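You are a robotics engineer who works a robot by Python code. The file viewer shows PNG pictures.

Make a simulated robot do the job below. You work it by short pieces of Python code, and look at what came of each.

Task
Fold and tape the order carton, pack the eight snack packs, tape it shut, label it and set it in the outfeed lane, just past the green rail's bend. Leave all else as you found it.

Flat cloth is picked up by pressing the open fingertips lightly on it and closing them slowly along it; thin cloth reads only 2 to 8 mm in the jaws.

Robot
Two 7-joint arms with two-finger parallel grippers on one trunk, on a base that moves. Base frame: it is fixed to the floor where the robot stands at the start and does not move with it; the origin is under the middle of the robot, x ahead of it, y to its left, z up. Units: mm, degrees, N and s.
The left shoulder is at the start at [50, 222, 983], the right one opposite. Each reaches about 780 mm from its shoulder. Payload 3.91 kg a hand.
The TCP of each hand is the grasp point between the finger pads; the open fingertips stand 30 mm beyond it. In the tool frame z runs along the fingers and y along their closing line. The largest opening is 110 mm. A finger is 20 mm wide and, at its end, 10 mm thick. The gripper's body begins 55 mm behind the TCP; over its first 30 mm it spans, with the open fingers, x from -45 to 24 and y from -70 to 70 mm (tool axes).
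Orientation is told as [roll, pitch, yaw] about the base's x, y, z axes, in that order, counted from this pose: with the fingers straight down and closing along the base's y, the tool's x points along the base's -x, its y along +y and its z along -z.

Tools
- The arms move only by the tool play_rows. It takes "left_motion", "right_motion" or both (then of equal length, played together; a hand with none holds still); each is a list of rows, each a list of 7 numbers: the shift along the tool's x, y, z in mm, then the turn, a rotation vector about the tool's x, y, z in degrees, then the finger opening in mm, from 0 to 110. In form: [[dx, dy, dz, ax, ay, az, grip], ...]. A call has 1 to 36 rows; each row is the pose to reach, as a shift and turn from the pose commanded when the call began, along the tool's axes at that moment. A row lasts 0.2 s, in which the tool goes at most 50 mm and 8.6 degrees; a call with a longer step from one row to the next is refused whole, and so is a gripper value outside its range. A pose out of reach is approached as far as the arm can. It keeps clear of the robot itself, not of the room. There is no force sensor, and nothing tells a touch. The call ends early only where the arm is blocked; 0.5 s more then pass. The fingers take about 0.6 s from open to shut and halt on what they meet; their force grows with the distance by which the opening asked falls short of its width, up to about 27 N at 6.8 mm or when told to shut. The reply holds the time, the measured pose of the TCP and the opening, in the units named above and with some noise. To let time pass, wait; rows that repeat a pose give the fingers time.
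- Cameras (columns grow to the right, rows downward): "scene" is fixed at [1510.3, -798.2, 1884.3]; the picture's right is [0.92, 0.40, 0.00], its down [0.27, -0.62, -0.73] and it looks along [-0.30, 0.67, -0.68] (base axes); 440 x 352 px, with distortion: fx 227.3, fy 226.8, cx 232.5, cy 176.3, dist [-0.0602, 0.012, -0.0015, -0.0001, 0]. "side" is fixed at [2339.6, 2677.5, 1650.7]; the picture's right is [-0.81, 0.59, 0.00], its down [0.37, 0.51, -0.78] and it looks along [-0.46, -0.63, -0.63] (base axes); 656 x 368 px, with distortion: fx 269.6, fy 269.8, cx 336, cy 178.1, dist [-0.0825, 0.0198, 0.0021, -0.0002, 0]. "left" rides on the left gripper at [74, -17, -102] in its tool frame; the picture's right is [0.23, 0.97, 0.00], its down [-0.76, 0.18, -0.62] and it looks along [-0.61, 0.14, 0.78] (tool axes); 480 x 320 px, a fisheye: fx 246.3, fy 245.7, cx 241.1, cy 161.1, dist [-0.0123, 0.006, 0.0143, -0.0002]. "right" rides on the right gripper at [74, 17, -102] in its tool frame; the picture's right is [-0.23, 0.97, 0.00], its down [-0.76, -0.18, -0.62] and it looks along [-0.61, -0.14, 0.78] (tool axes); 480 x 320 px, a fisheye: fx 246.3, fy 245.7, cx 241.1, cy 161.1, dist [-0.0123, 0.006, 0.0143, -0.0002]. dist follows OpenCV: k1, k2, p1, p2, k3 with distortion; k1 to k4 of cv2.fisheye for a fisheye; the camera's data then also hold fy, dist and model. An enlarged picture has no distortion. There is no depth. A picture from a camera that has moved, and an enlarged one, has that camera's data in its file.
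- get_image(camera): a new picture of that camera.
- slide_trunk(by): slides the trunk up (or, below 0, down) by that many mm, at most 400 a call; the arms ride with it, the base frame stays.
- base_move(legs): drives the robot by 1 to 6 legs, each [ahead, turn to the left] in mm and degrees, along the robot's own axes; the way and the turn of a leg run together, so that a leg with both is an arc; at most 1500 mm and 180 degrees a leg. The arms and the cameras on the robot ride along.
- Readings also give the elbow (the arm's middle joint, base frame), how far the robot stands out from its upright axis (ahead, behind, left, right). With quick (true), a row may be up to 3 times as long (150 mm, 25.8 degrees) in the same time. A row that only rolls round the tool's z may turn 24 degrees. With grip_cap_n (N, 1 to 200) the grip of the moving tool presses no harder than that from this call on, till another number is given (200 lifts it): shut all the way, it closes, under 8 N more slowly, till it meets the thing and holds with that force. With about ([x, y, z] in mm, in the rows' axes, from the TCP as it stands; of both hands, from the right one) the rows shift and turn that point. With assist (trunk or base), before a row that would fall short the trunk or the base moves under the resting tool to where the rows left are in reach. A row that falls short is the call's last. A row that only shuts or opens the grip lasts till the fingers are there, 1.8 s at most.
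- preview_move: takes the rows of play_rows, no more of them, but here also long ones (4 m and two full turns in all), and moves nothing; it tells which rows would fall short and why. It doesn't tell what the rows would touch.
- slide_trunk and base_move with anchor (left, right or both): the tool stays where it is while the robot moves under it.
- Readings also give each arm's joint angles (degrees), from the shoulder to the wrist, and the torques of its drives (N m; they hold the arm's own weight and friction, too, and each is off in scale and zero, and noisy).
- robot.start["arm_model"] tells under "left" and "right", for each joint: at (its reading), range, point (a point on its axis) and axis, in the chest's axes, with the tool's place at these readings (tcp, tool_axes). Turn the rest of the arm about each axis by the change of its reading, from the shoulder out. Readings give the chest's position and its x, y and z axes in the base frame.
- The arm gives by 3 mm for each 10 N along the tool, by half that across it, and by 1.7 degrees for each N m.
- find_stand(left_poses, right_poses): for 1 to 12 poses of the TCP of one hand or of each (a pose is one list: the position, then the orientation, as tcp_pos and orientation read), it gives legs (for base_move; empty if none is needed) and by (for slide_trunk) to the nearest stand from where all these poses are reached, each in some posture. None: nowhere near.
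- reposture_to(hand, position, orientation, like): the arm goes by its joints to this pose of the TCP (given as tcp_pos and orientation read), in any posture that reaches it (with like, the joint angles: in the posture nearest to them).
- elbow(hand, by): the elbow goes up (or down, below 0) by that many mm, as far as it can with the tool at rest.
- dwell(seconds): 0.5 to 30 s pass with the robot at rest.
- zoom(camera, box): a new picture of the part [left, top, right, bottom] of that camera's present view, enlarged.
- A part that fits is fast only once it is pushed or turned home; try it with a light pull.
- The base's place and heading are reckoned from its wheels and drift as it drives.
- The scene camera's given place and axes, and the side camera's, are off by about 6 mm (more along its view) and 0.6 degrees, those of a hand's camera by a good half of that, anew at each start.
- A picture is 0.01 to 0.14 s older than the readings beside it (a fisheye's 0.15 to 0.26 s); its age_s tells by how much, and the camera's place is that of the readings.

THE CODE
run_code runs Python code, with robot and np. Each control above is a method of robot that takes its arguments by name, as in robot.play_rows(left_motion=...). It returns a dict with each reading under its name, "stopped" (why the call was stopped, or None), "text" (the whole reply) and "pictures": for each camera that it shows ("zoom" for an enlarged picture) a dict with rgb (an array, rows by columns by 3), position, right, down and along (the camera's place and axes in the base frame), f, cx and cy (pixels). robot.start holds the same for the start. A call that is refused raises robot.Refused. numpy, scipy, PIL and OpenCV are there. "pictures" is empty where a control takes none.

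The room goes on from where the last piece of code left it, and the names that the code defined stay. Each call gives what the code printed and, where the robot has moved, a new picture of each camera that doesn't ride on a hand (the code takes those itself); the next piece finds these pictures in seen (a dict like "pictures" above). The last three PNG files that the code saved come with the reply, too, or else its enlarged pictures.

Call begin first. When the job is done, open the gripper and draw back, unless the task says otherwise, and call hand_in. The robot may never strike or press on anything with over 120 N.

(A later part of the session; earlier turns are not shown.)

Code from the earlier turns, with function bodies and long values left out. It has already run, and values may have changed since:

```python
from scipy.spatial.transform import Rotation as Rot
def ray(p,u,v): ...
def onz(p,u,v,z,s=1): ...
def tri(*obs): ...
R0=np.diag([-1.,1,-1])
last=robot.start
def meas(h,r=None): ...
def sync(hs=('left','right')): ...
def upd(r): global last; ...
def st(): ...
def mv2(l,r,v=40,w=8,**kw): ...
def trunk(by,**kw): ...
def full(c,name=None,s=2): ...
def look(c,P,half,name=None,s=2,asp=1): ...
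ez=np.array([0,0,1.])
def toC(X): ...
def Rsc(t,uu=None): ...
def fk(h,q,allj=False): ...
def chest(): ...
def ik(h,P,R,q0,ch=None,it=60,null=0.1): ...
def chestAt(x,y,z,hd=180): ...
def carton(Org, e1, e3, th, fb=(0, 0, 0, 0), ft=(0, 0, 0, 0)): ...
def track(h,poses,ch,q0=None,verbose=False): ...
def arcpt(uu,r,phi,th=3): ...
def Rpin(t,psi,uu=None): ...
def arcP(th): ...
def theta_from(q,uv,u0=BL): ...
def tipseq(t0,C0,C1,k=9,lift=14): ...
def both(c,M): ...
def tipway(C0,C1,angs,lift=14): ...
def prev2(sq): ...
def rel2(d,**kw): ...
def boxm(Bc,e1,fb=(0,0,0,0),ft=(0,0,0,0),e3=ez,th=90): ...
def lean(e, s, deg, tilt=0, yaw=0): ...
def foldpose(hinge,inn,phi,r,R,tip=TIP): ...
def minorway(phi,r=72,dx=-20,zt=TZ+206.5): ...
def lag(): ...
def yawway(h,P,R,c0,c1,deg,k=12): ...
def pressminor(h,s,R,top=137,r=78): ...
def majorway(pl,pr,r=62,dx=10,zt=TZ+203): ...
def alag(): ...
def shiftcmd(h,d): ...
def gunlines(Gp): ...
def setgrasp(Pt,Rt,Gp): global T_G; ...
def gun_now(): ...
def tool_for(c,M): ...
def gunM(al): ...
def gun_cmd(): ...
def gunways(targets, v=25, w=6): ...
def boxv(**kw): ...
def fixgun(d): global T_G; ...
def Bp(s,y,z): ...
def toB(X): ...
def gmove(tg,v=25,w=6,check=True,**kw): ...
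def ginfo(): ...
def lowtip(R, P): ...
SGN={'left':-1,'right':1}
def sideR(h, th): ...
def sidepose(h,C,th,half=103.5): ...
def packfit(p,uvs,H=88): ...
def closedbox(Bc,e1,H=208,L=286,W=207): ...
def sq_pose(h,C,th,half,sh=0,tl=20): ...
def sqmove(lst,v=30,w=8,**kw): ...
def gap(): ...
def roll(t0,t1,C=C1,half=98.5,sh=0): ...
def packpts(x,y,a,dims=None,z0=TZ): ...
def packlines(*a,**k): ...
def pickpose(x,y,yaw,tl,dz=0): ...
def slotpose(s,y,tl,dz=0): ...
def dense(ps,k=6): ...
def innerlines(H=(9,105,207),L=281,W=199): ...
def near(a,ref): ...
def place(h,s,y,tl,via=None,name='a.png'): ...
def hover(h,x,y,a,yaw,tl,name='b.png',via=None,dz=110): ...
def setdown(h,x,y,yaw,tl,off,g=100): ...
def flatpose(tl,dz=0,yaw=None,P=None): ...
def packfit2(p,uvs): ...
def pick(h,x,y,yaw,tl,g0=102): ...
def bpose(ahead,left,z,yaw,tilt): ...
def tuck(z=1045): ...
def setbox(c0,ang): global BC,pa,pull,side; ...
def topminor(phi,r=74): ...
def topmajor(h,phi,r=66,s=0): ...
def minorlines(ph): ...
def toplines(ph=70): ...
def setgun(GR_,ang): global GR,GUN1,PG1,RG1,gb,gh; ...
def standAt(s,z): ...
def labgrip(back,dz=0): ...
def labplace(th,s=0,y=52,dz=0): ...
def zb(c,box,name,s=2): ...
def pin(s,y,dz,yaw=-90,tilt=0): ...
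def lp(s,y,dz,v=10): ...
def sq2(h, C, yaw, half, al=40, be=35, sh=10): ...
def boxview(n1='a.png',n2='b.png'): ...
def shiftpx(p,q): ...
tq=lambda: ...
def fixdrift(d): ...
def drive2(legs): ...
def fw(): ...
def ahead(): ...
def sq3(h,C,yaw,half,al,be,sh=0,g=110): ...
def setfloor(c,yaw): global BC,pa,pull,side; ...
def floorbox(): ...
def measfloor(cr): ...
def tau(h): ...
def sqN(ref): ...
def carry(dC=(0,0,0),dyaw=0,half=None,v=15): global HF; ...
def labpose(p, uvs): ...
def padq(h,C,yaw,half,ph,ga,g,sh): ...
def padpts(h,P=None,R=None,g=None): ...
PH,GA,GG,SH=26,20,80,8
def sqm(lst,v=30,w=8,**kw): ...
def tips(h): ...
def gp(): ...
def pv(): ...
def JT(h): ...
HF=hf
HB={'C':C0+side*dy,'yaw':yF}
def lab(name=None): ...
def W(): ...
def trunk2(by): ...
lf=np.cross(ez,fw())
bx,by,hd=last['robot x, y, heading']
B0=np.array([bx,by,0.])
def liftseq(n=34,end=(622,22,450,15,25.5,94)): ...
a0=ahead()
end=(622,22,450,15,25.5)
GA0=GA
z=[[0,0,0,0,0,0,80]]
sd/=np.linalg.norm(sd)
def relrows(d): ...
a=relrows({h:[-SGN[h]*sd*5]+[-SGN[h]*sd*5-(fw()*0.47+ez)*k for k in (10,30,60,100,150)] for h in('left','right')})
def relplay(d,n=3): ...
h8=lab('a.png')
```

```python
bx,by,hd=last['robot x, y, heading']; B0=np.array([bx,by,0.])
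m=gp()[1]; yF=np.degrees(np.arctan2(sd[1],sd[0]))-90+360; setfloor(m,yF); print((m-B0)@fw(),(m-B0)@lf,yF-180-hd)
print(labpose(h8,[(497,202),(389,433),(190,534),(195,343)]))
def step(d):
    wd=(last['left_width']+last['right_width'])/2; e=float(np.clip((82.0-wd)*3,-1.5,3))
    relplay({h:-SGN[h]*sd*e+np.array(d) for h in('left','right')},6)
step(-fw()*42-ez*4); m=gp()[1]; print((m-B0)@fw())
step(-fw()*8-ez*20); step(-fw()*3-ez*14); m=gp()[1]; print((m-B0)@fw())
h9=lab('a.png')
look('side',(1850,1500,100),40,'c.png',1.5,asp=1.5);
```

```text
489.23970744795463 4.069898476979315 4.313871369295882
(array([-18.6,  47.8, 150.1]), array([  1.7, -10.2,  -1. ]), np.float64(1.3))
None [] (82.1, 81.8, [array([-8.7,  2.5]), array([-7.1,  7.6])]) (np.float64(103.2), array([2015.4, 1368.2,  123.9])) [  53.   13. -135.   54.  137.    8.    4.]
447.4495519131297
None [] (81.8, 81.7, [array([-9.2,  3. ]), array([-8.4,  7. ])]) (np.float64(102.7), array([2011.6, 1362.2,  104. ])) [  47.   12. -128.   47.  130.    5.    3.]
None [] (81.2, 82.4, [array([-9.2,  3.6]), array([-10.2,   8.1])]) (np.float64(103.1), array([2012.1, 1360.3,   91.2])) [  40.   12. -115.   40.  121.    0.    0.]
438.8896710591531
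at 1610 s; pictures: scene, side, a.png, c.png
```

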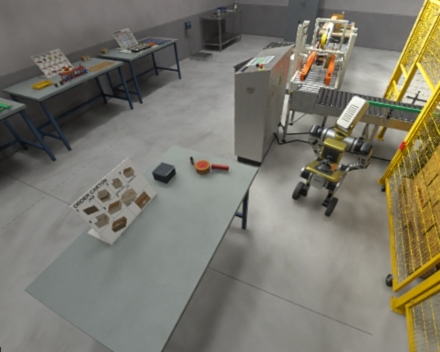

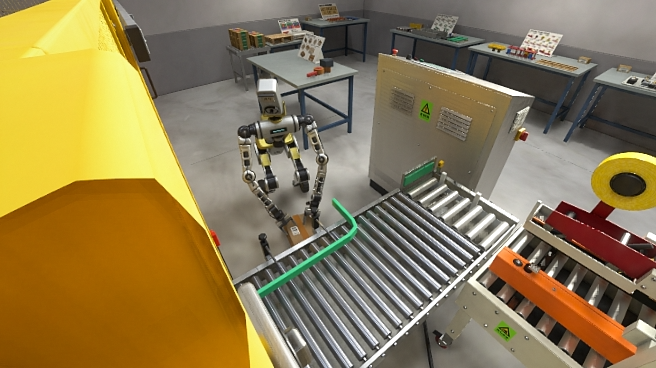

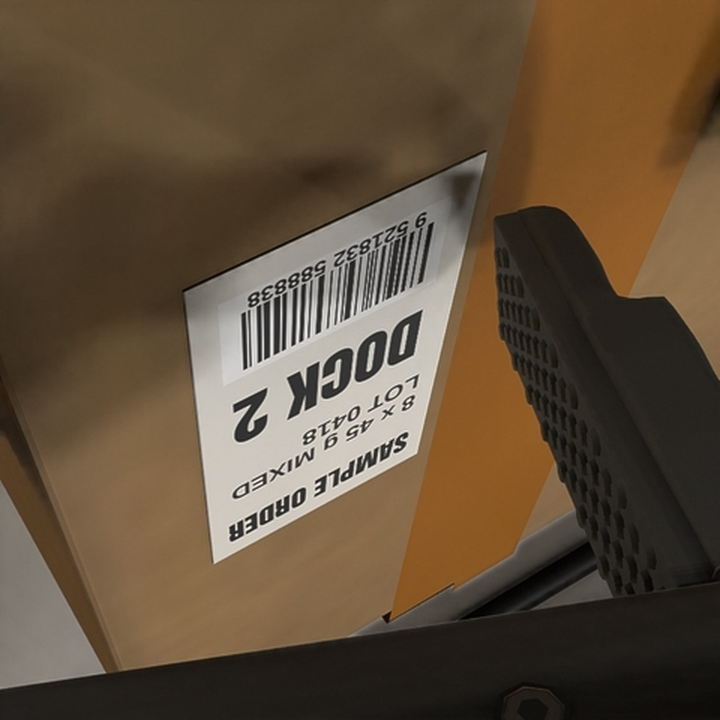

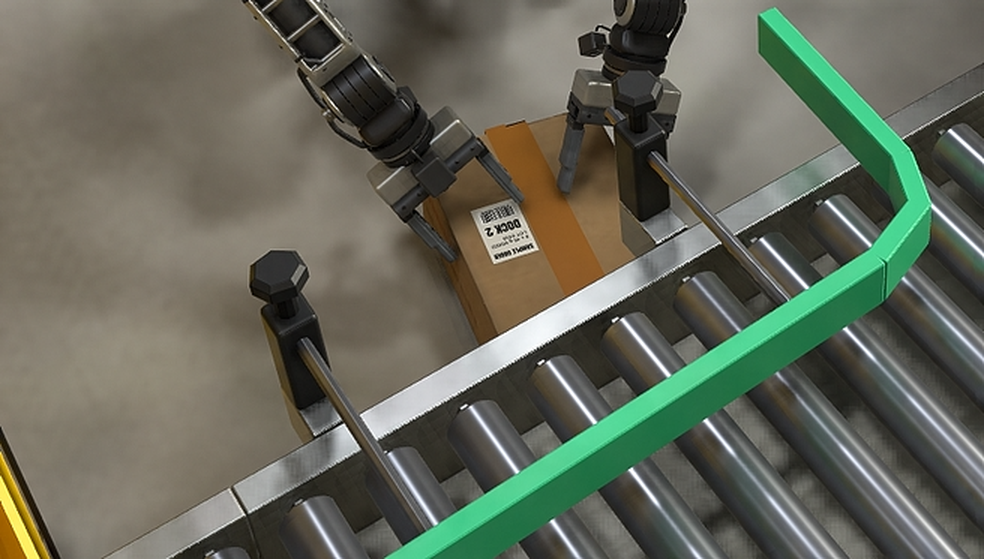

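```python
m=gp()[1]; setfloor(m,yF)
print(labpose(h9,[(487,151),(416,454),(214,563),(183,291)]))
relplay({h:-ez*5 for h in('left','right')},3)
relplay({h:SGN[h]*sd*20 for h in('left','right')},8)
relplay({h:ez*40+SGN[h]*sd*4 for h in('left','right')},4)
relplay({h:ez*70+SGN[h]*sd*10 for h in('left','right')},5); st()
pl_=full('left','a.png',2); pr_=full('right','b.png',2)
```

```text
(array([-12.8,  47.8, 114.8]), array([ 3. ,  0.7, -1.5]), np.float64(1.7))
None [] (80.8, 82.6, [array([-7.1,  4.6]), array([-12. ,   8.8])]) (np.float64(103.3), array([2013.8, 1359.9,   86.4])) [  37.   12. -107.   37.  117.   -2.   -5.]
None [] (79.8, 80.1, [array([-1. ,  0.7]), array([-0.1,  2. ])]) (np.float64(111.9), array([2010.3, 1360.2,   89. ])) [ 35.  15. -99.  40. 117.  -5. -11.]
None [] (79.8, 80.1, [array([-0.8, -0.5]), array([1.2, 1.9])]) (np.float64(115.6), array([2010.3, 1359.3,  129. ])) [  54.   17. -136.   59.  134.   10.    4.]
None [] (79.8, 80.1, [array([ 0.2, -0.2]), array([2.2, 2.5])]) (np.float64(125.2), array([2009.6, 1360.5,  198.8])) [  72.   20. -148.   81.  150.   18.   -3.]
left [1906.6 1379.2  236.4] [-27.  -21.4  69.9] w 79.8 q [  71.5   19.8 -147.5   80.7  150.2   17.8   -3. ] elb [1681.7 1368.9  656. ]
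right [2100.8 1311.   244.4] [ 26.2 -21.6  70.5] w 80.1 q [ 41.2  33.  -88.7  76.9  55.5 -24.7  42.6] elb [2267.1 1011.9  566.2]
t 1616.2 base [1843.0, 955.2, 66.2] chest [1843.4, 956.3, 760.8] trunk [-3.0, 480.0] out [458.0, 293.0, 384.0, 431.0]
at 1616 s; pictures: scene, side, a.png, b.png
```

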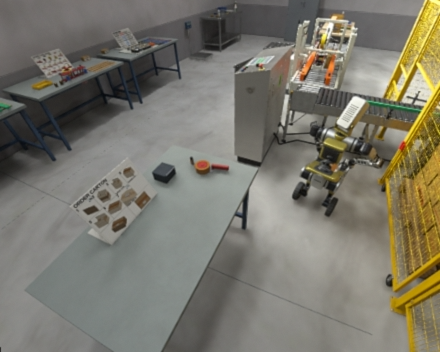

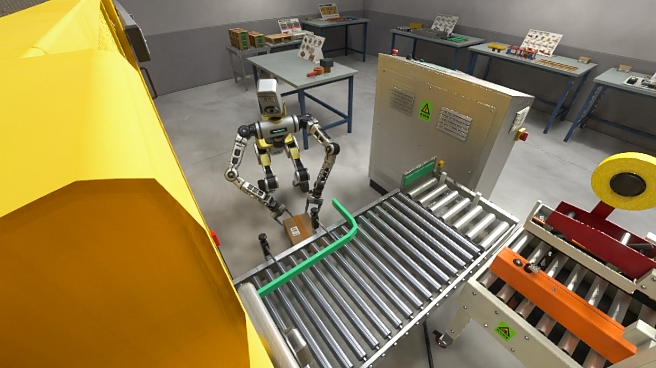

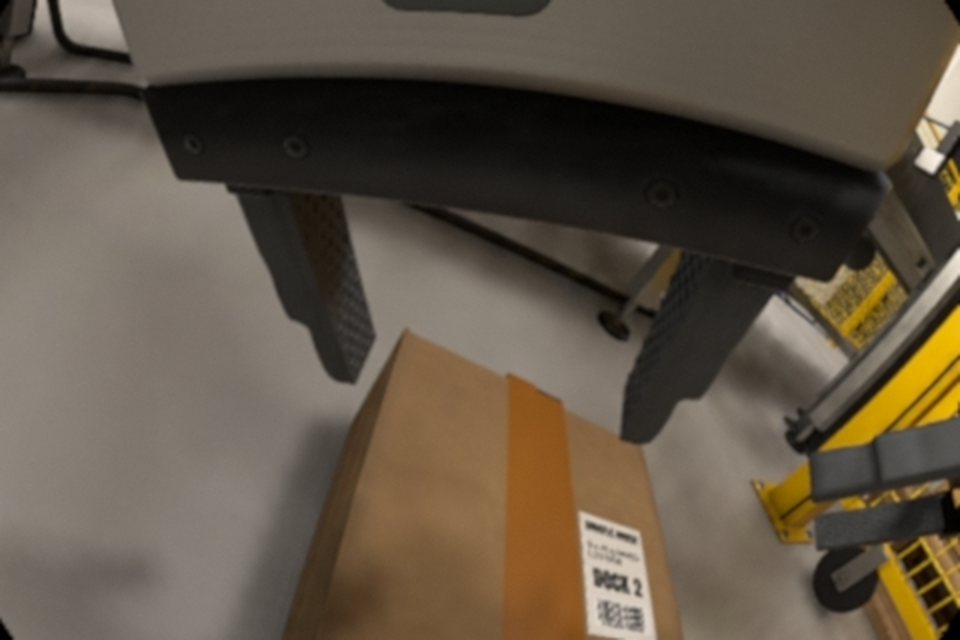

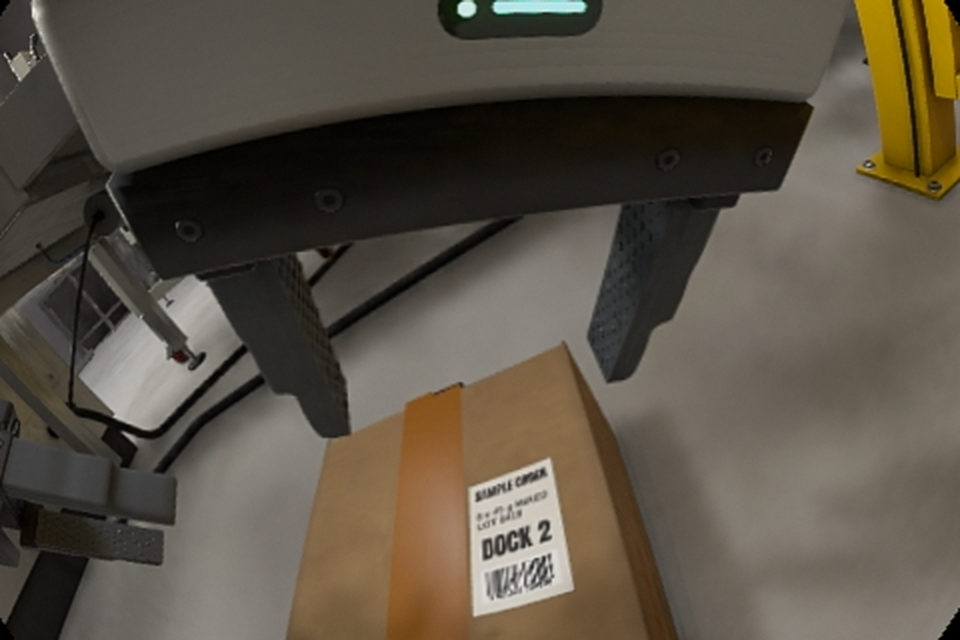

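```python
upd(robot.elbow(hand='left',by=-130)); sync(); st()
mv2(bpose(420,230,400,-50,5)+(110,),bpose(420,-230,400,50,5)+(110,),v=25,w=6); st()
pl_=full('left','a.png',2); pr_=full('right','b.png',2)
```

```text
left [1906.8 1379.4  236. ] [-26.9 -21.4  69.8] w 79.8 q [  69.2   22.3 -142.8   80.1  155.6   16.1  -12.7] elb [1667.8 1367.8  646.6]
right [2101.4 1310.8  243.8] [ 26.3 -21.5  70.5] w 80.1 q [ 41.1  32.8 -88.9  76.3  55.9 -24.4  42.2] elb [2270.  1012.4  563.6]
t 1617.0 base [1843.0, 955.2, 66.2] chest [1842.2, 955.6, 763.6] trunk [-3.0, 480.0] out [457.0, 293.0, 397.0, 430.0]
MSG: left hand out of reach, approached as far as the arm can: row 2 (row 2: joint 3, 5 at its end (1 is at the shoulder); short by 9.0 mm and 3.0 degrees)
STOPPED: None
left [1889.7 1387.5  259.7] [-22.4 -21.3  61. ] w 109.9 q [  76.7   23.8 -147.2   85.7  162.6   12.5  -23.8] elb [1664.8 1380.1  681.6]
right [2123.9 1296.   274. ] [ 19.8 -20.1  80.2] w 109.9 q [ 47.5  38.6 -91.9  84.8  59.8 -32.7  35.9] elb [2290.6 1005.8  595. ]
t 1617.9 base [1843.0, 955.2, 66.2] chest [1842.3, 956.3, 761.9] trunk [-3.0, 480.0] out [463.0, 293.0, 404.0, 456.0]
Traceback (most recent call last):
  File "code276", line 2, in <module>
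    mv2(bpose(420,230,400,-50,5)+(110,),bpose(420,-230,400,50,5)+(110,),v=25,w=6); st()
    ~~~^^^^^^^^^^^^^^^^^^^^^^^^^^^^^^^^^^^^^^^^^^^^^^^^^^^^^^^^^^^^^^^^^^^^^^^^^^
  File "code6", line 67, in mv2
    def mv2(l,r,v=40,w=8,**kw): return play(build([{'left':l,'right':r}],v,w),**kw)
                                       ~~~~^^^^^^^^^^^^^^^^^^^^^^^^^^^^^^^^^^^^^^^^
  File "code25", line 6, in play
    if not ok and not soft: st(); raise Short()
                                  ^^^^^^^^^^^^^
Short
at 1618 s; pictures: scene, side
```

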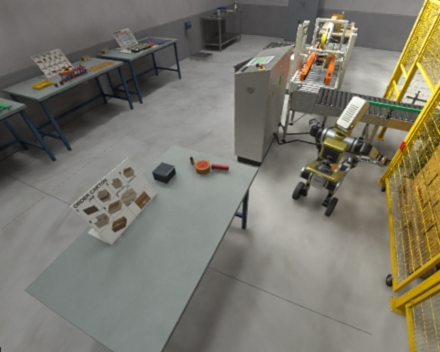

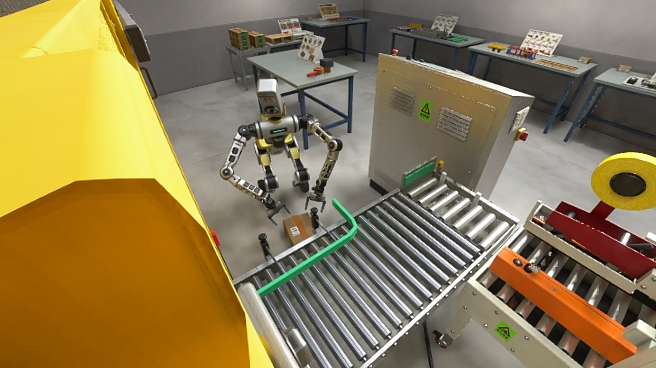

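```python
trunk(250)
P,R=bpose(420,230,650,-50,5)
e=Rot.from_matrix(R@R0.T).as_euler('xyz',degrees=True); print(e)
q=ik('left',P,R,[42,55,-64,107,63,-73,-13])[0]; print(np.round(q))
r=upd(robot.reposture_to(hand='left',position=list(P),orientation=list(e),like=list(q))); sync(); print(r['stopped'])
mv2(bpose(420,230,650,-50,5)+(110,),bpose(420,-230,650,50,5)+(110,),v=25,w=6); st()
pl_=full('left','a.png',2); pr_=full('right','b.png',2)
```

```text
[-0.  -5.  16.2]
[ 49.  51. -69. 103.  63. -79.  -2.]
None
left [1802.2 1432.5  650.6] [ 0.  -5.1 16.2] w 109.9 q [ 47.5  50.7 -67.7 102.3  62.5 -78.7  -2.3] elb [1521.6 1321.7  877.8]
right [2222.4 1245.6  651. ] [  0.2  -4.8 116.4] w 109.9 q [ 70.1  53.3 -97.3 102.5  72.5 -65.6   3. ] elb [2344.   989.7  944. ]
t 1626.2 base [1843.0, 955.2, 66.2] chest [1843.0, 955.5, 1012.3] trunk [-253.0, 230.0] out [481.0, 293.0, 511.0, 514.0]
at 1626 s; pictures: scene, side, a.png, b.png
```

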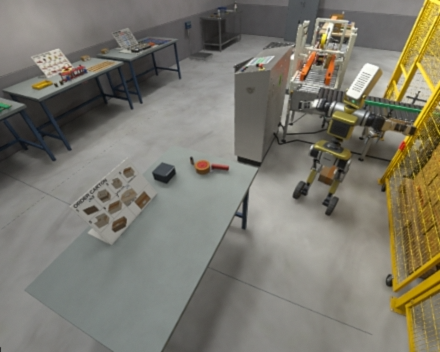

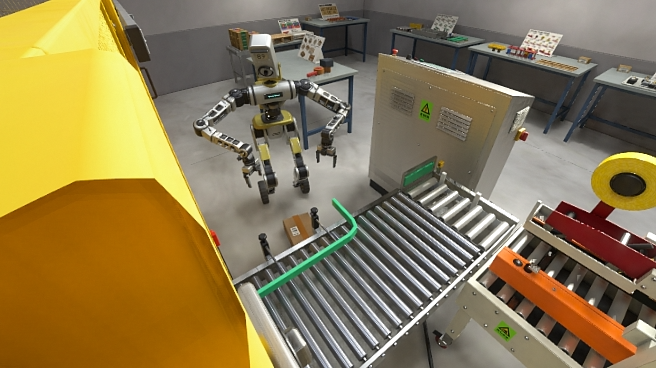

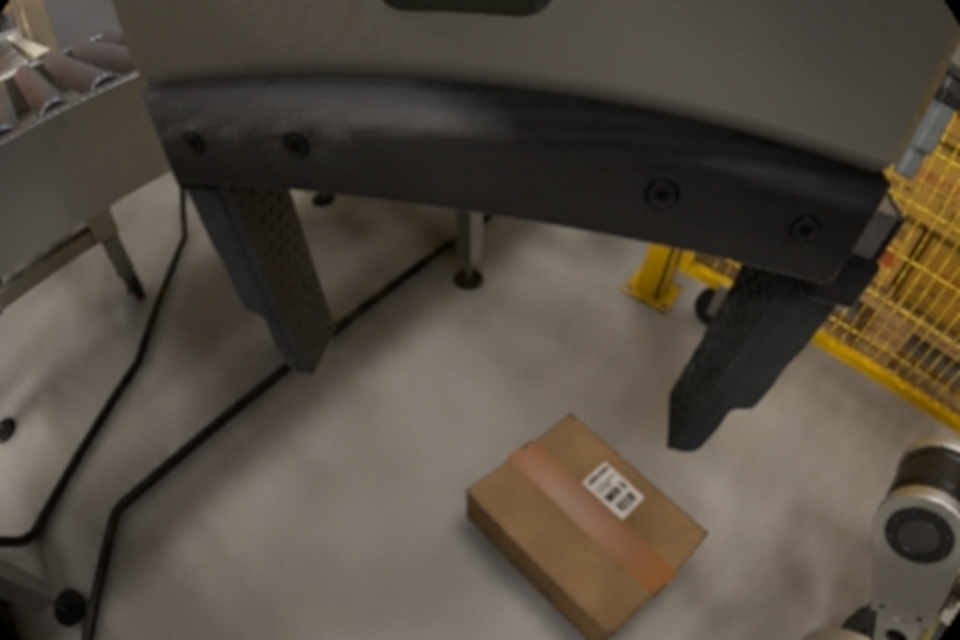

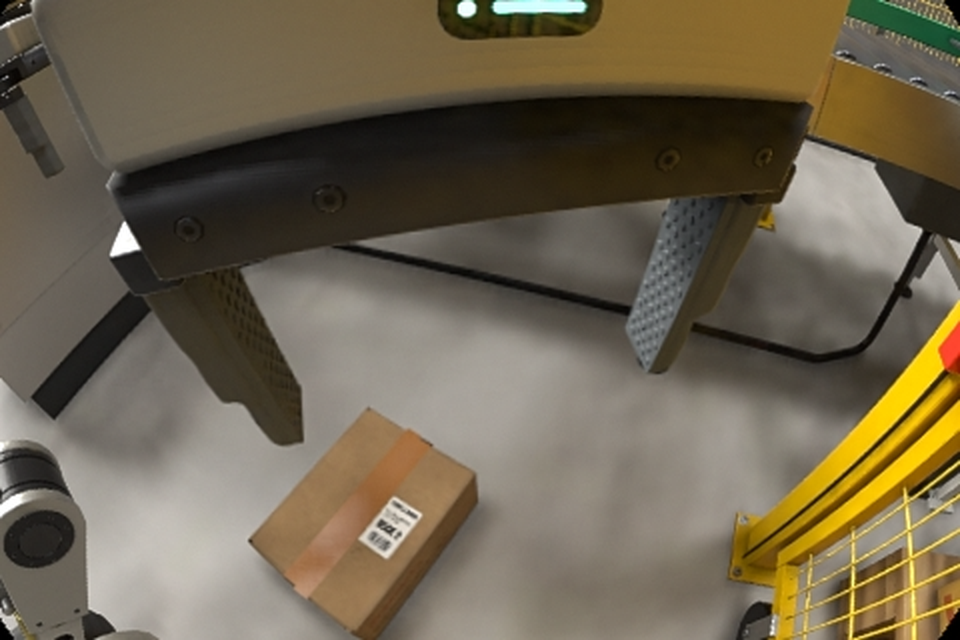

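```python
K=measfloor({'farL':((468,490),(369,407)),'farR':((572,414),(476,474))})
print(np.round(toB(onz(pl_,707,533,105)),1),np.round(toB(onz(pr_,249,539,105)),1))
trunk(222)
upd(robot.elbow(hand='right',by=-70)); sync()
mv2(bpose(600,230,1150,0,5)+(110,),bpose(600,-200,1150,20,5)+(110,),v=30,w=7); st()
pl_=full('left','a.png',2); pr_=full('right','b.png',2)
R2=look('side',(1750,1150,750),45,'c.png',1.5,asp=1.3)
```

```text
{'farL': array([-145.3,  -96.9,   94.1]), 'farR': array([-137.9,  108.8,   94.3])}
[139.7  97.7 105. ] [141.4 -91.8 105. ]
left [1875.4 1596.6 1149.4] [ 0.2 -4.8 66.5] w 109.9 q [  87.5   22.7  -57.5   52.5   65.3 -108.5   23.9] elb [1680.6 1387.6 1232.9]
right [2268.1 1420.5 1152.1] [ 0.  -5.2 86.3] w 109.9 q [  87.5   21.4  -57.7   53.7   67.5 -108.2    7. ] elb [2264.7 1135.2 1233.8]
t 1633.4 base [1843.0, 955.2, 66.2] chest [1842.5, 955.1, 1235.2] trunk [-475.0, 8.0] out [639.0, 293.0, 393.0, 388.0]
at 1633 s; pictures: scene, side, a.png, b.png, c.png
```

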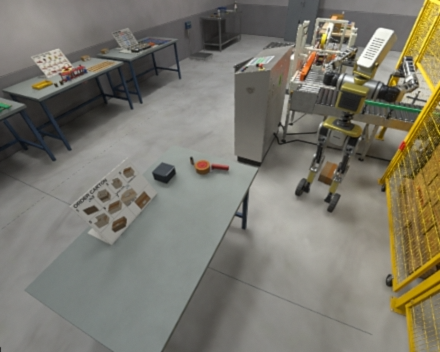

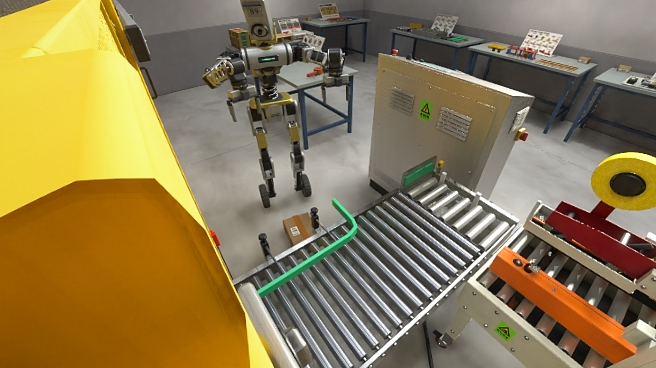

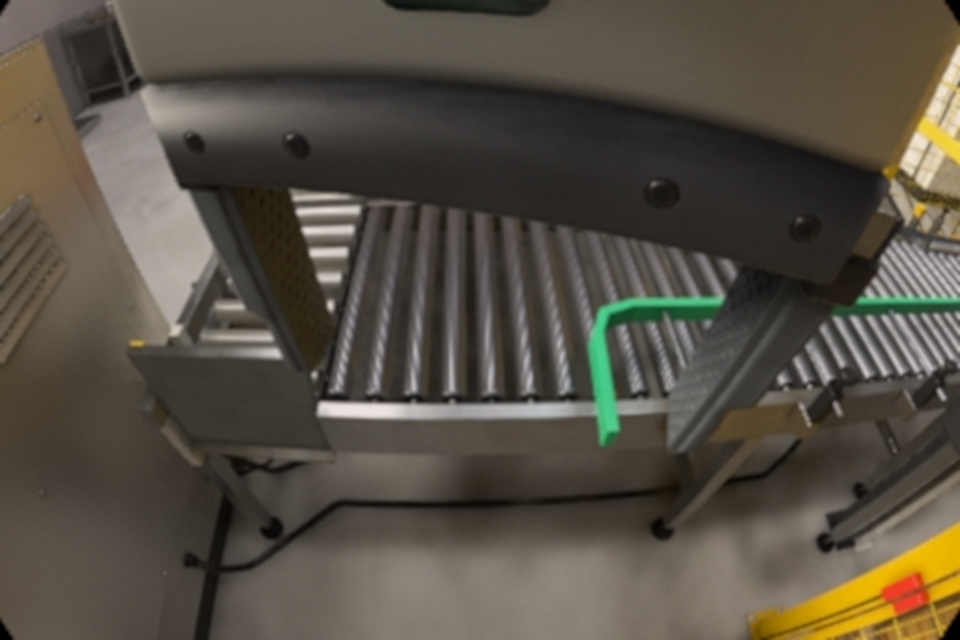

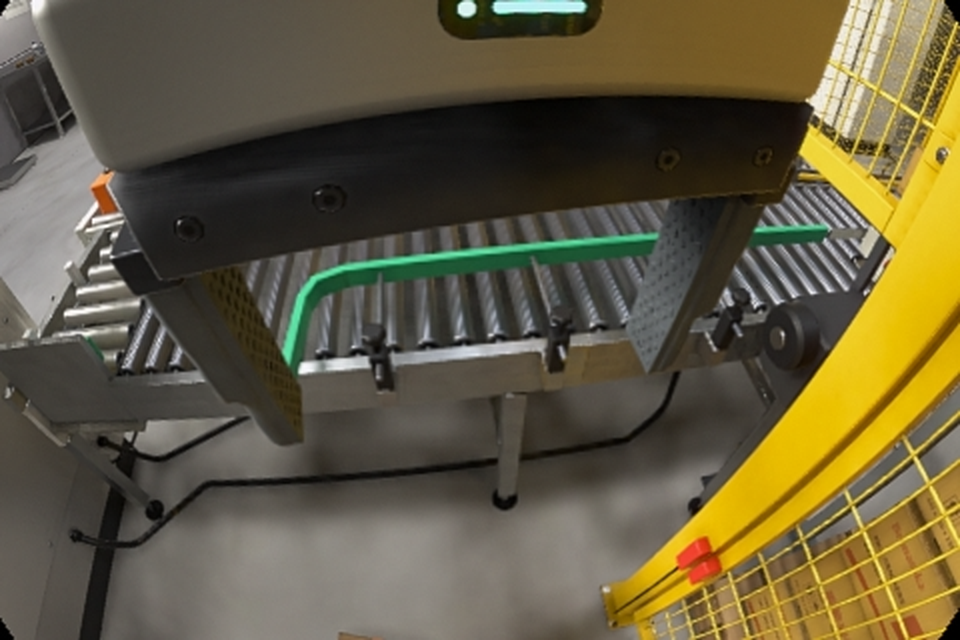

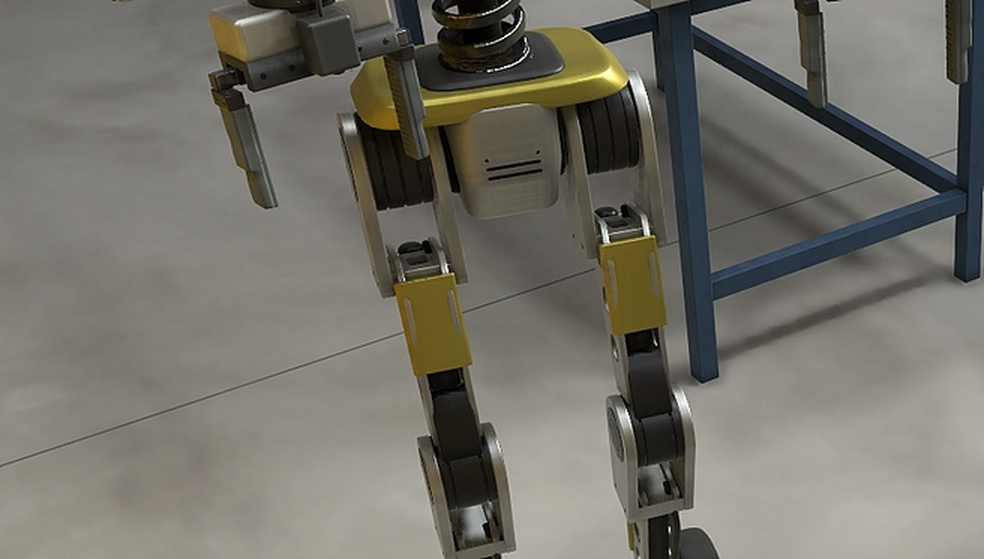

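```python
print('bend',tri((pl_,603,308),(pr_,314,277)))
print('red',tri((pl_,905,594),(pr_,698,560)))
print('leg',tri((pl_,662,530),(pr_,505,500)),np.round(onz(pl_,662,530,10)),np.round(onz(pr_,505,500,10)))
obs={'tip':onz(pl_,609,431,760),'bendL':onz(pl_,603,308,762),'bend':onz(pr_,314,277,762),'k1':onz(pr_,373,329,798),'k2':onz(pr_,561,310,798),'rail1':onz(pr_,400,257,762),'rail2':onz(pr_,640,234,762),'railL':onz(pl_,715,298,762),
     'c0':onz(pl_,320,403,685),'c1':onz(pl_,660,400,685),'c2':onz(pr_,540,342,685)}
print({k:np.round(v) for k,v in obs.items()})
Zr=look('right',obs['k2']+[150,-150,0],70,'a.png',2)
Zs=look('side',(2350,1750,800),50,'b.png',1.5,asp=1.3)
Zc=look('scene',(2350,1750,800),40,'c.png',2,asp=1.25)
```

```text
bend (array([2144.6, 1984.2,  721.6]), [2.0, 2.0])
red (array([2589.7, 1401.9,  543.1]), [1.9, 1.9])
leg (array([2435.5, 1802.9,    9.4]), [1.8, 1.8]) [2434. 1801.   10.] [2436. 1804.   10.]
{'tip': array([2061., 1758.,  760.]), 'bendL': array([2120., 1945.,  762.]), 'bend': array([2153., 1937.,  762.]), 'k1': array([2229., 1765.,  798.]), 'k2': array([2463., 1724.,  798.]), 'rail1': array([2291., 1938.,  762.]), 'rail2': array([2683., 1879.,  762.]), 'railL': array([2311., 1937.,  762.]), 'c0': array([1718., 1904.,  685.]), 'c1': array([2185., 1827.,  685.]), 'c2': array([2462., 1771.,  685.])}
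at 1633 s; pictures: a.png, b.png, c.png
```

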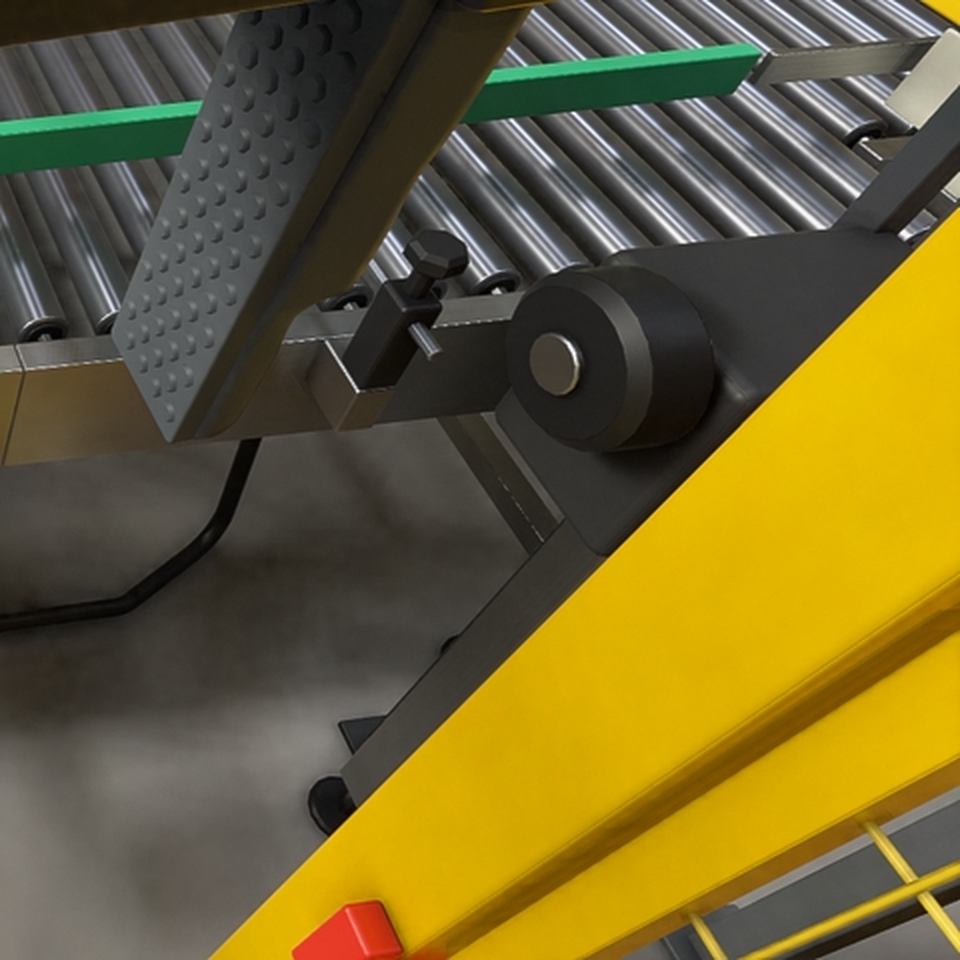

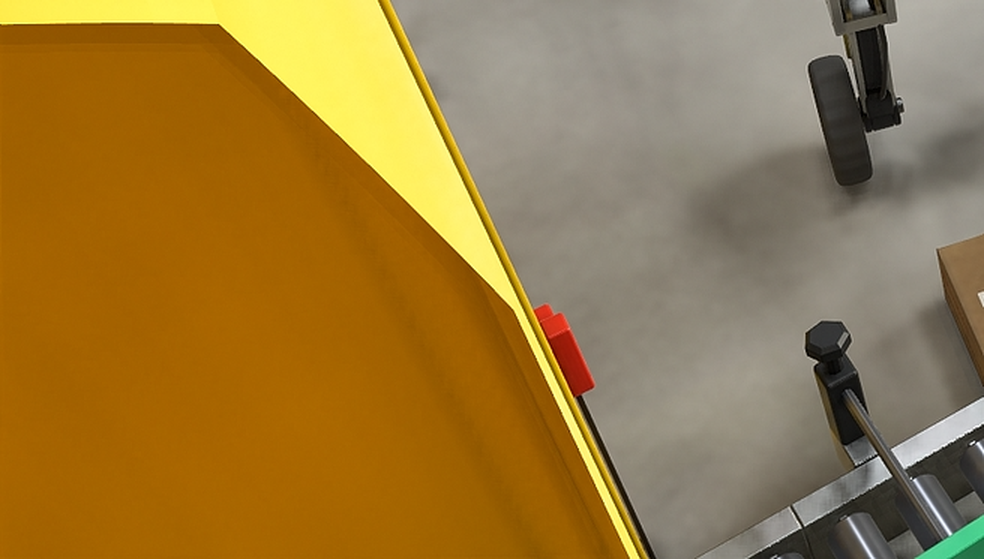

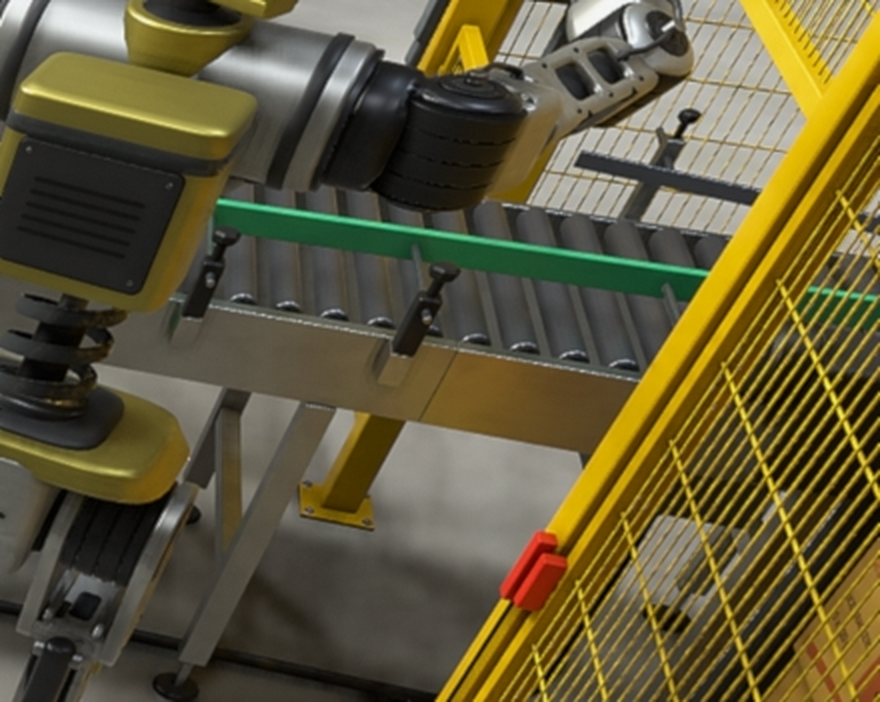

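```python
mv2(bpose(640,170,1100,-18,12)+(110,),bpose(620,-200,1100,22,12)+(110,),v=25,w=6)
Pq=np.array([2290,1900,720.])
ZL=look('left',Pq,75,'a.png',2.2); ZR=look('right',Pq,75,'b.png',2.2); st()
```

```text
left [1946.9 1608.3 1100. ] [  0.6 -12.   48. ] w 109.9 q [ 83.9  14.7 -59.3  45.7  62.5 -94.1   7. ] elb [1721.2 1382.6 1215.8]
right [2275.1 1440.7 1101.5] [  0.1 -12.2  88.2] w 109.9 q [ 80.7  23.6 -56.9  57.3  64.7 -97.1   5. ] elb [2274.  1124.6 1200.1]
t 1634.6 base [1843.0, 955.2, 66.2] chest [1842.3, 955.0, 1235.3] trunk [-475.0, 8.0] out [674.0, 293.0, 354.0, 399.0]
at 1635 s; pictures: scene, side, a.png, b.png
```

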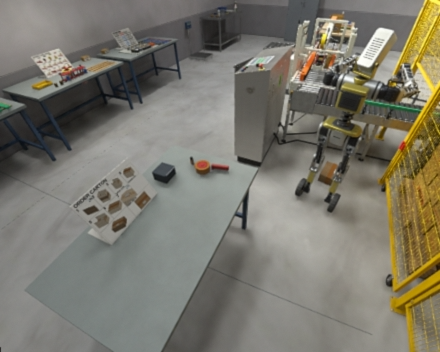

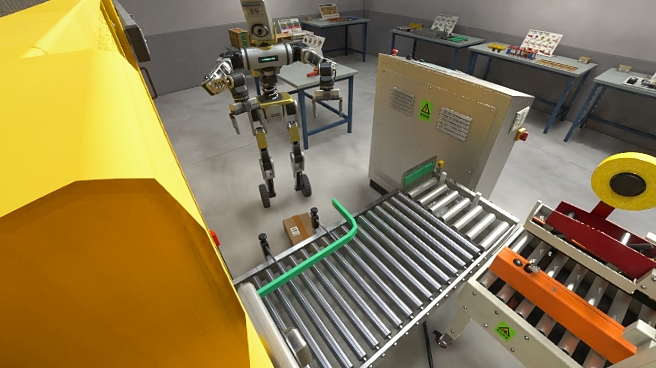

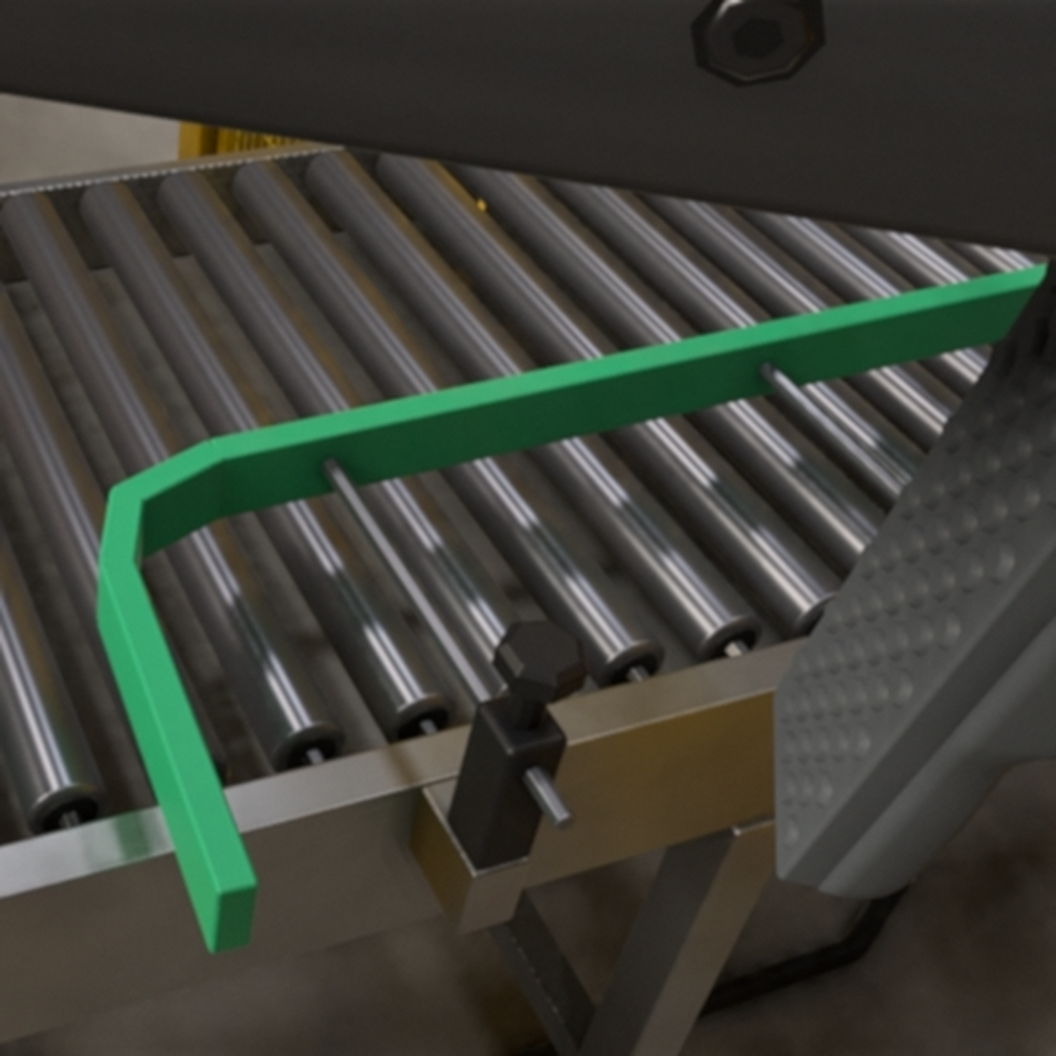

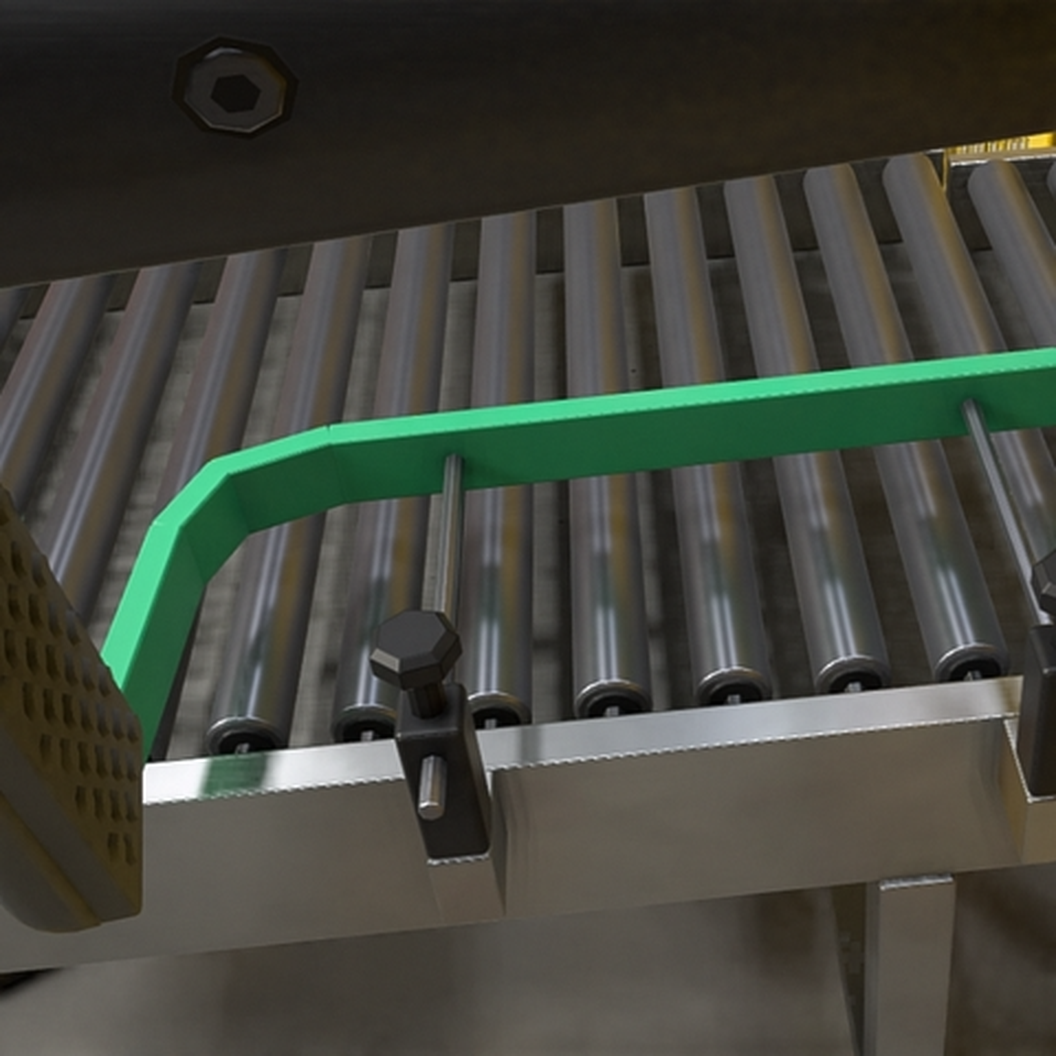

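```python
T={}
for nm,a,b in [('knob',(538,646),(414,634)),('rodend',(564,820),(430,808)),('rod1',(330,465),(453,458)),('rod2',(767,371),(968,404)),('straight',(211,439),(328,427)),('bend2',(110,492),(209,463)),('bend1',(99,566),(152,525)),
   ('rolA',(307,727),(246,718)),('rolB',(420,698),(366,704)),('rolD',(632,644),(613,681)),('rolE',(730,620),(734,668)),('brk',(472,875),(428,864))]:
    T[nm]=tri((ZL,*a),(ZR,*b)); print(nm,T[nm])
zr=T['straight'][0][2]
r1=onz(ZR,328,427,zr); r2=onz(ZR,1054,349,zr); r3=onz(ZL,211,439,zr); r4=onz(ZL,1040,266,zr); print(r1,r2,r3,r4)
print(np.degrees(np.arctan2(*(r2-r1)[[1,0]])),np.degrees(np.arctan2(*(r4-r3)[[1,0]])))
print('tip',onz(ZL,218,896,zr),onz(ZL,256,885,zr))
zo=T['rolD'][0][2]; print('far',onz(ZL,25,197,zo),onz(ZL,330,153,zo),onz(ZR,828,165,zo))
```

```text
knob (array([2225.8, 1793.5,  764.9]), [0.9, 0.9])
rodend (array([2218.4, 1753.3,  711.5]), [1.1, 1.1])
rod1 (array([2252.9, 1961. ,  716.6]), [1.2, 1.2])
rod2 (array([2501.4, 1920. ,  719. ]), [1.9, 1.9])
straight (array([2198.3, 1982.5,  734.9]), [0.2, 0.2])
bend2 (array([2141.3, 1975. ,  731.6]), [0.6, 0.6])
bend1 (array([2115.8, 1936.7,  730.7]), [1.0, 1.0])
rolA (array([2152. , 1828.6,  712.8]), [4.6, 4.6])
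rolB (array([2200.5, 1819.7,  714.2]), [4.1, 4.1])
rolD (array([2300.7, 1804. ,  712. ]), [4.0, 4.0])
rolE (array([2350.5, 1796.3,  711.1]), [3.4, 3.4])
brk (array([2209.5, 1779.6,  647.5]), [0.7, 0.7])
[2198.2 1982.1  734.9] [2550.7 1932.3  734.9] [2198.4 1982.8  734.9] [2696.5 1906.8  734.9]
-8.040227129244906 -8.673656899561912
tip [2074.8 1772.   734.9] [2088.6 1769.7  734.9]
far [2231.8 2253.2  712. ] [2431.1 2220.   712. ] [2515.2 2192.6  712. ]
at 1635 s; pictures: none, as the robot has not moved
```

```python
print(tri((ZL,307,727),(ZR,366,704)),tri((ZL,632,644),(ZR,734,668)),tri((ZL,420,698),(ZR,246,718)),tri((ZL,730,620),(ZR,613,681)),tri((ZL,632,644),(ZR,495,693)))
LO=np.array([2198.3,1982.5,0]); la=np.radians(-8.4); lx=np.array([np.cos(la),np.sin(la),0]); ly=np.cross(ez,lx)
toL=lambda X: np.round([(np.array(X)-LO)@lx,(np.array(X)-LO)@ly,X[2]],1)
trunk(-155)
mv2(bpose(430,200,900,-90,5)+(110,),bpose(430,-200,900,90,5)+(110,),v=30,w=8)
mv2(bpose(400,200,850,-120,10)+(110,),bpose(400,-200,850,120,10)+(110,),v=30,w=8); st()
pl_=full('left','a.png',2); pr_=full('right','b.png',2)
```

```text
(array([2191.4, 1876. ,  650.2]), [1.6, 1.6]) (array([2360.2, 1846.7,  650.5]), [1.8, 1.8]) (array([2163.9, 1783. ,  763.8]), [9.0, 9.0]) (array([2297.5, 1763. ,  760.3]), [8.1, 8.1]) (array([2254.1, 1770.4,  760.6]), [8.4, 8.4])
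left [1821.1 1400.4  848.8] [ -0.1 -10.4 -53.8] w 109.9 q [ 60.5  50.8 -60.9 109.8  84.2 -96.8 -65.9] elb [1528.8 1343.9  987.7]
right [2189.2 1240.7  849. ] [  -0.1   -9.9 -173.6] w 109.9 q [ 60.7  52.  -61.5 110.1  84.  -96.2 -66.3] elb [2342.   983.7  989.3]
t 1640.9 base [1843.0, 955.2, 66.2] chest [1841.6, 956.3, 1078.1] trunk [-320.0, 163.0] out [472.0, 293.0, 513.0, 517.0]
at 1641 s; pictures: scene, side, a.png, b.png
```

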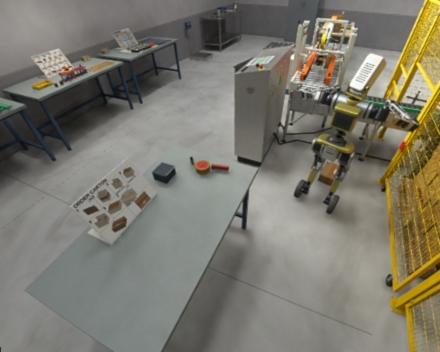

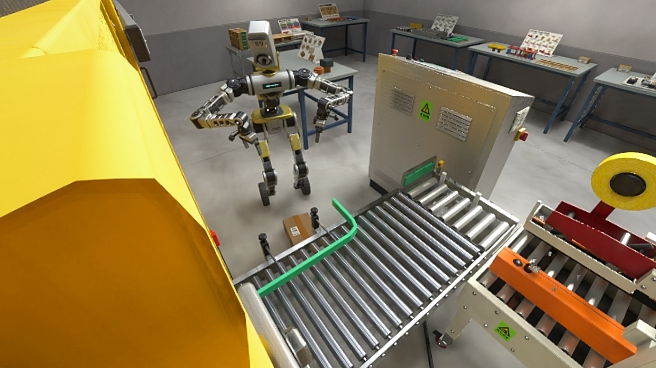

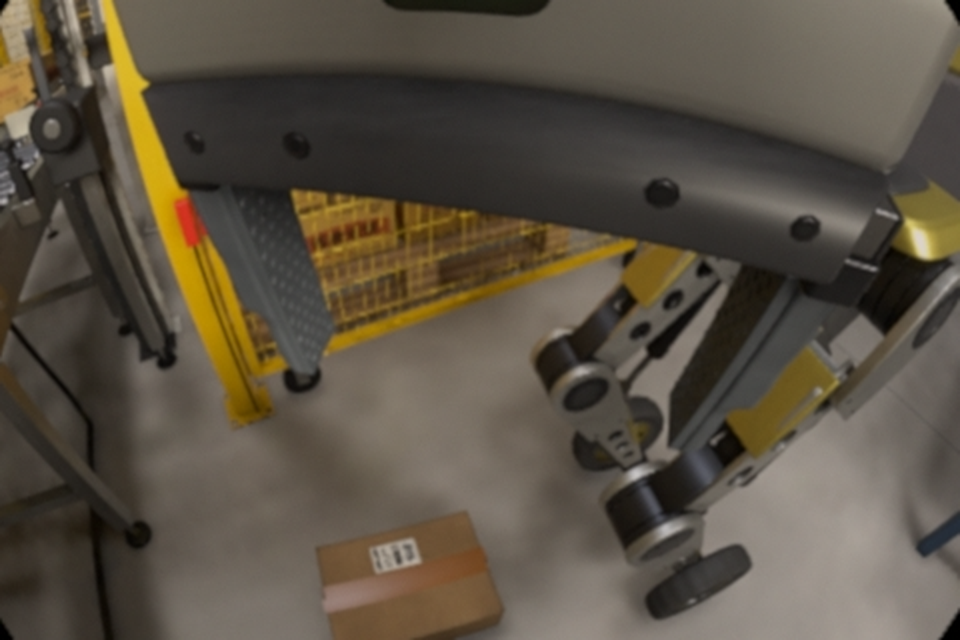

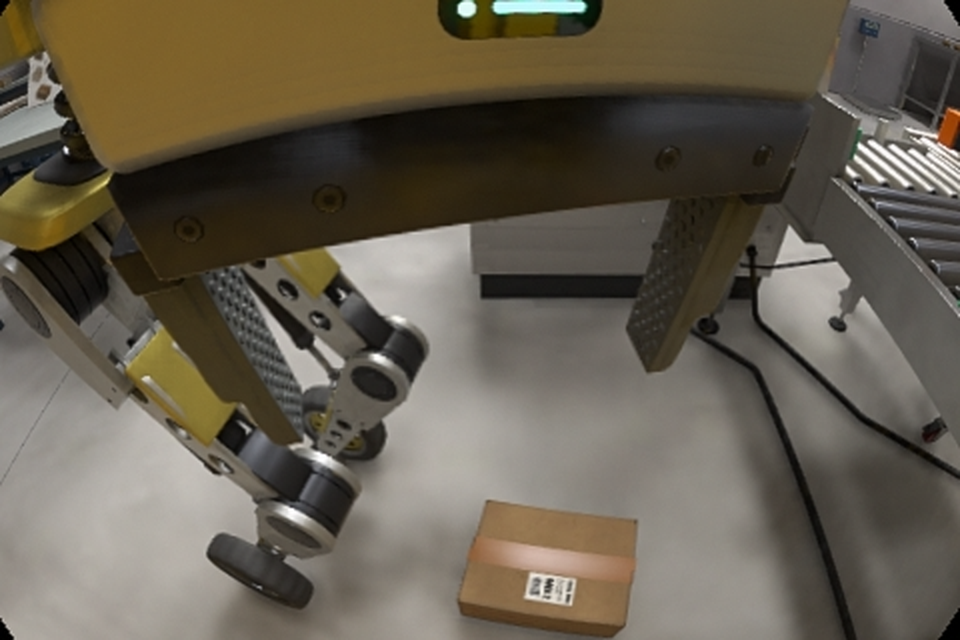

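```python
bx,by,hd=last['robot x, y, heading']; B0=np.array([bx,by,0.]); lf=np.cross(ez,fw())
def onlat(p,u,v,y):
    o,d=ray(p,u,v); X=o+d*((B0+lf*y-o)@lf)/(d@lf); return np.round([(X-B0)@fw(),y,X[2]])
print('plate',onlat(pl_,893,245,140),onlat(pr_,45,250,-150))
print('thigh',onlat(pl_,805,350,100),onlat(pr_,162,330,-100),onlat(pl_,727,415,100),onlat(pr_,235,405,-100))
print('knee',onlat(pl_,603,500,90),onlat(pr_,360,488,-90))
K={'farL':onz(pr_,638,520,105),'nearL':onz(pr_,487,501,105),'nearR':onz(pr_,459,601,105),'farR':onz(pr_,622,628,105)}
print({k:np.round(toB(v),1) for k,v in K.items()})
print(np.round(toB(onz(pl_,316,548,105)),1),np.round(toB(onz(pl_,467,512,105)),1),np.round(toB(onz(pl_,504,608,105)),1))
```

```text
plate [ 39. 140. 797.] [   7. -150.  790.]
thigh [  4. 100. 634.] [  45. -100.  664.] [ 86. 100. 561.] [ 101. -100.  573.]
knee [200.  90. 435.] [217. -90. 457.]
{'farL': array([-146.2, -110.2,  105. ]), 'nearL': array([ 135.2, -106.6,  105. ]), 'nearR': array([138.6,  93.7, 105. ]), 'farR': array([-134.4,   97.9,  105. ])}
[-130.2  102.4  105. ] [150.8  92.  105. ] [ 141.1 -102.8  105. ]
at 1641 s; pictures: none, as the robot has not moved
```

```python
mv2(bpose(420,230,800,-60,10)+(80,),bpose(420,-230,800,60,10)+(80,),v=30,w=8)
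trunk(-320)
mv2(bpose(400,230,380,-60,10)+(110,),bpose(400,-230,380,60,10)+(110,),v=30,w=8); st()
pl_=full('left','a.png',2); pr_=full('right','b.png',2)
```

```text
left [1794.5 1412.4  379.8] [ -0.1 -10.    6. ] w 109.8 q [ 40.5  54.2 -65.  105.5  61.7 -71.4 -13.6] elb [1498.3 1299.5  620.9]
right [2215.2 1230.   379.5] [  0.  -10.3 126.4] w 110.1 q [ 41.2  55.  -65.8 105.4  62.2 -70.4 -13.5] elb [2333.9  933.3  625.2]
t 1648.5 base [1843.0, 955.2, 66.2] chest [1842.7, 955.9, 759.9] trunk [0.0, 482.0] out [466.0, 293.0, 524.0, 526.0]
at 1649 s; pictures: scene, side, a.png, b.png
```

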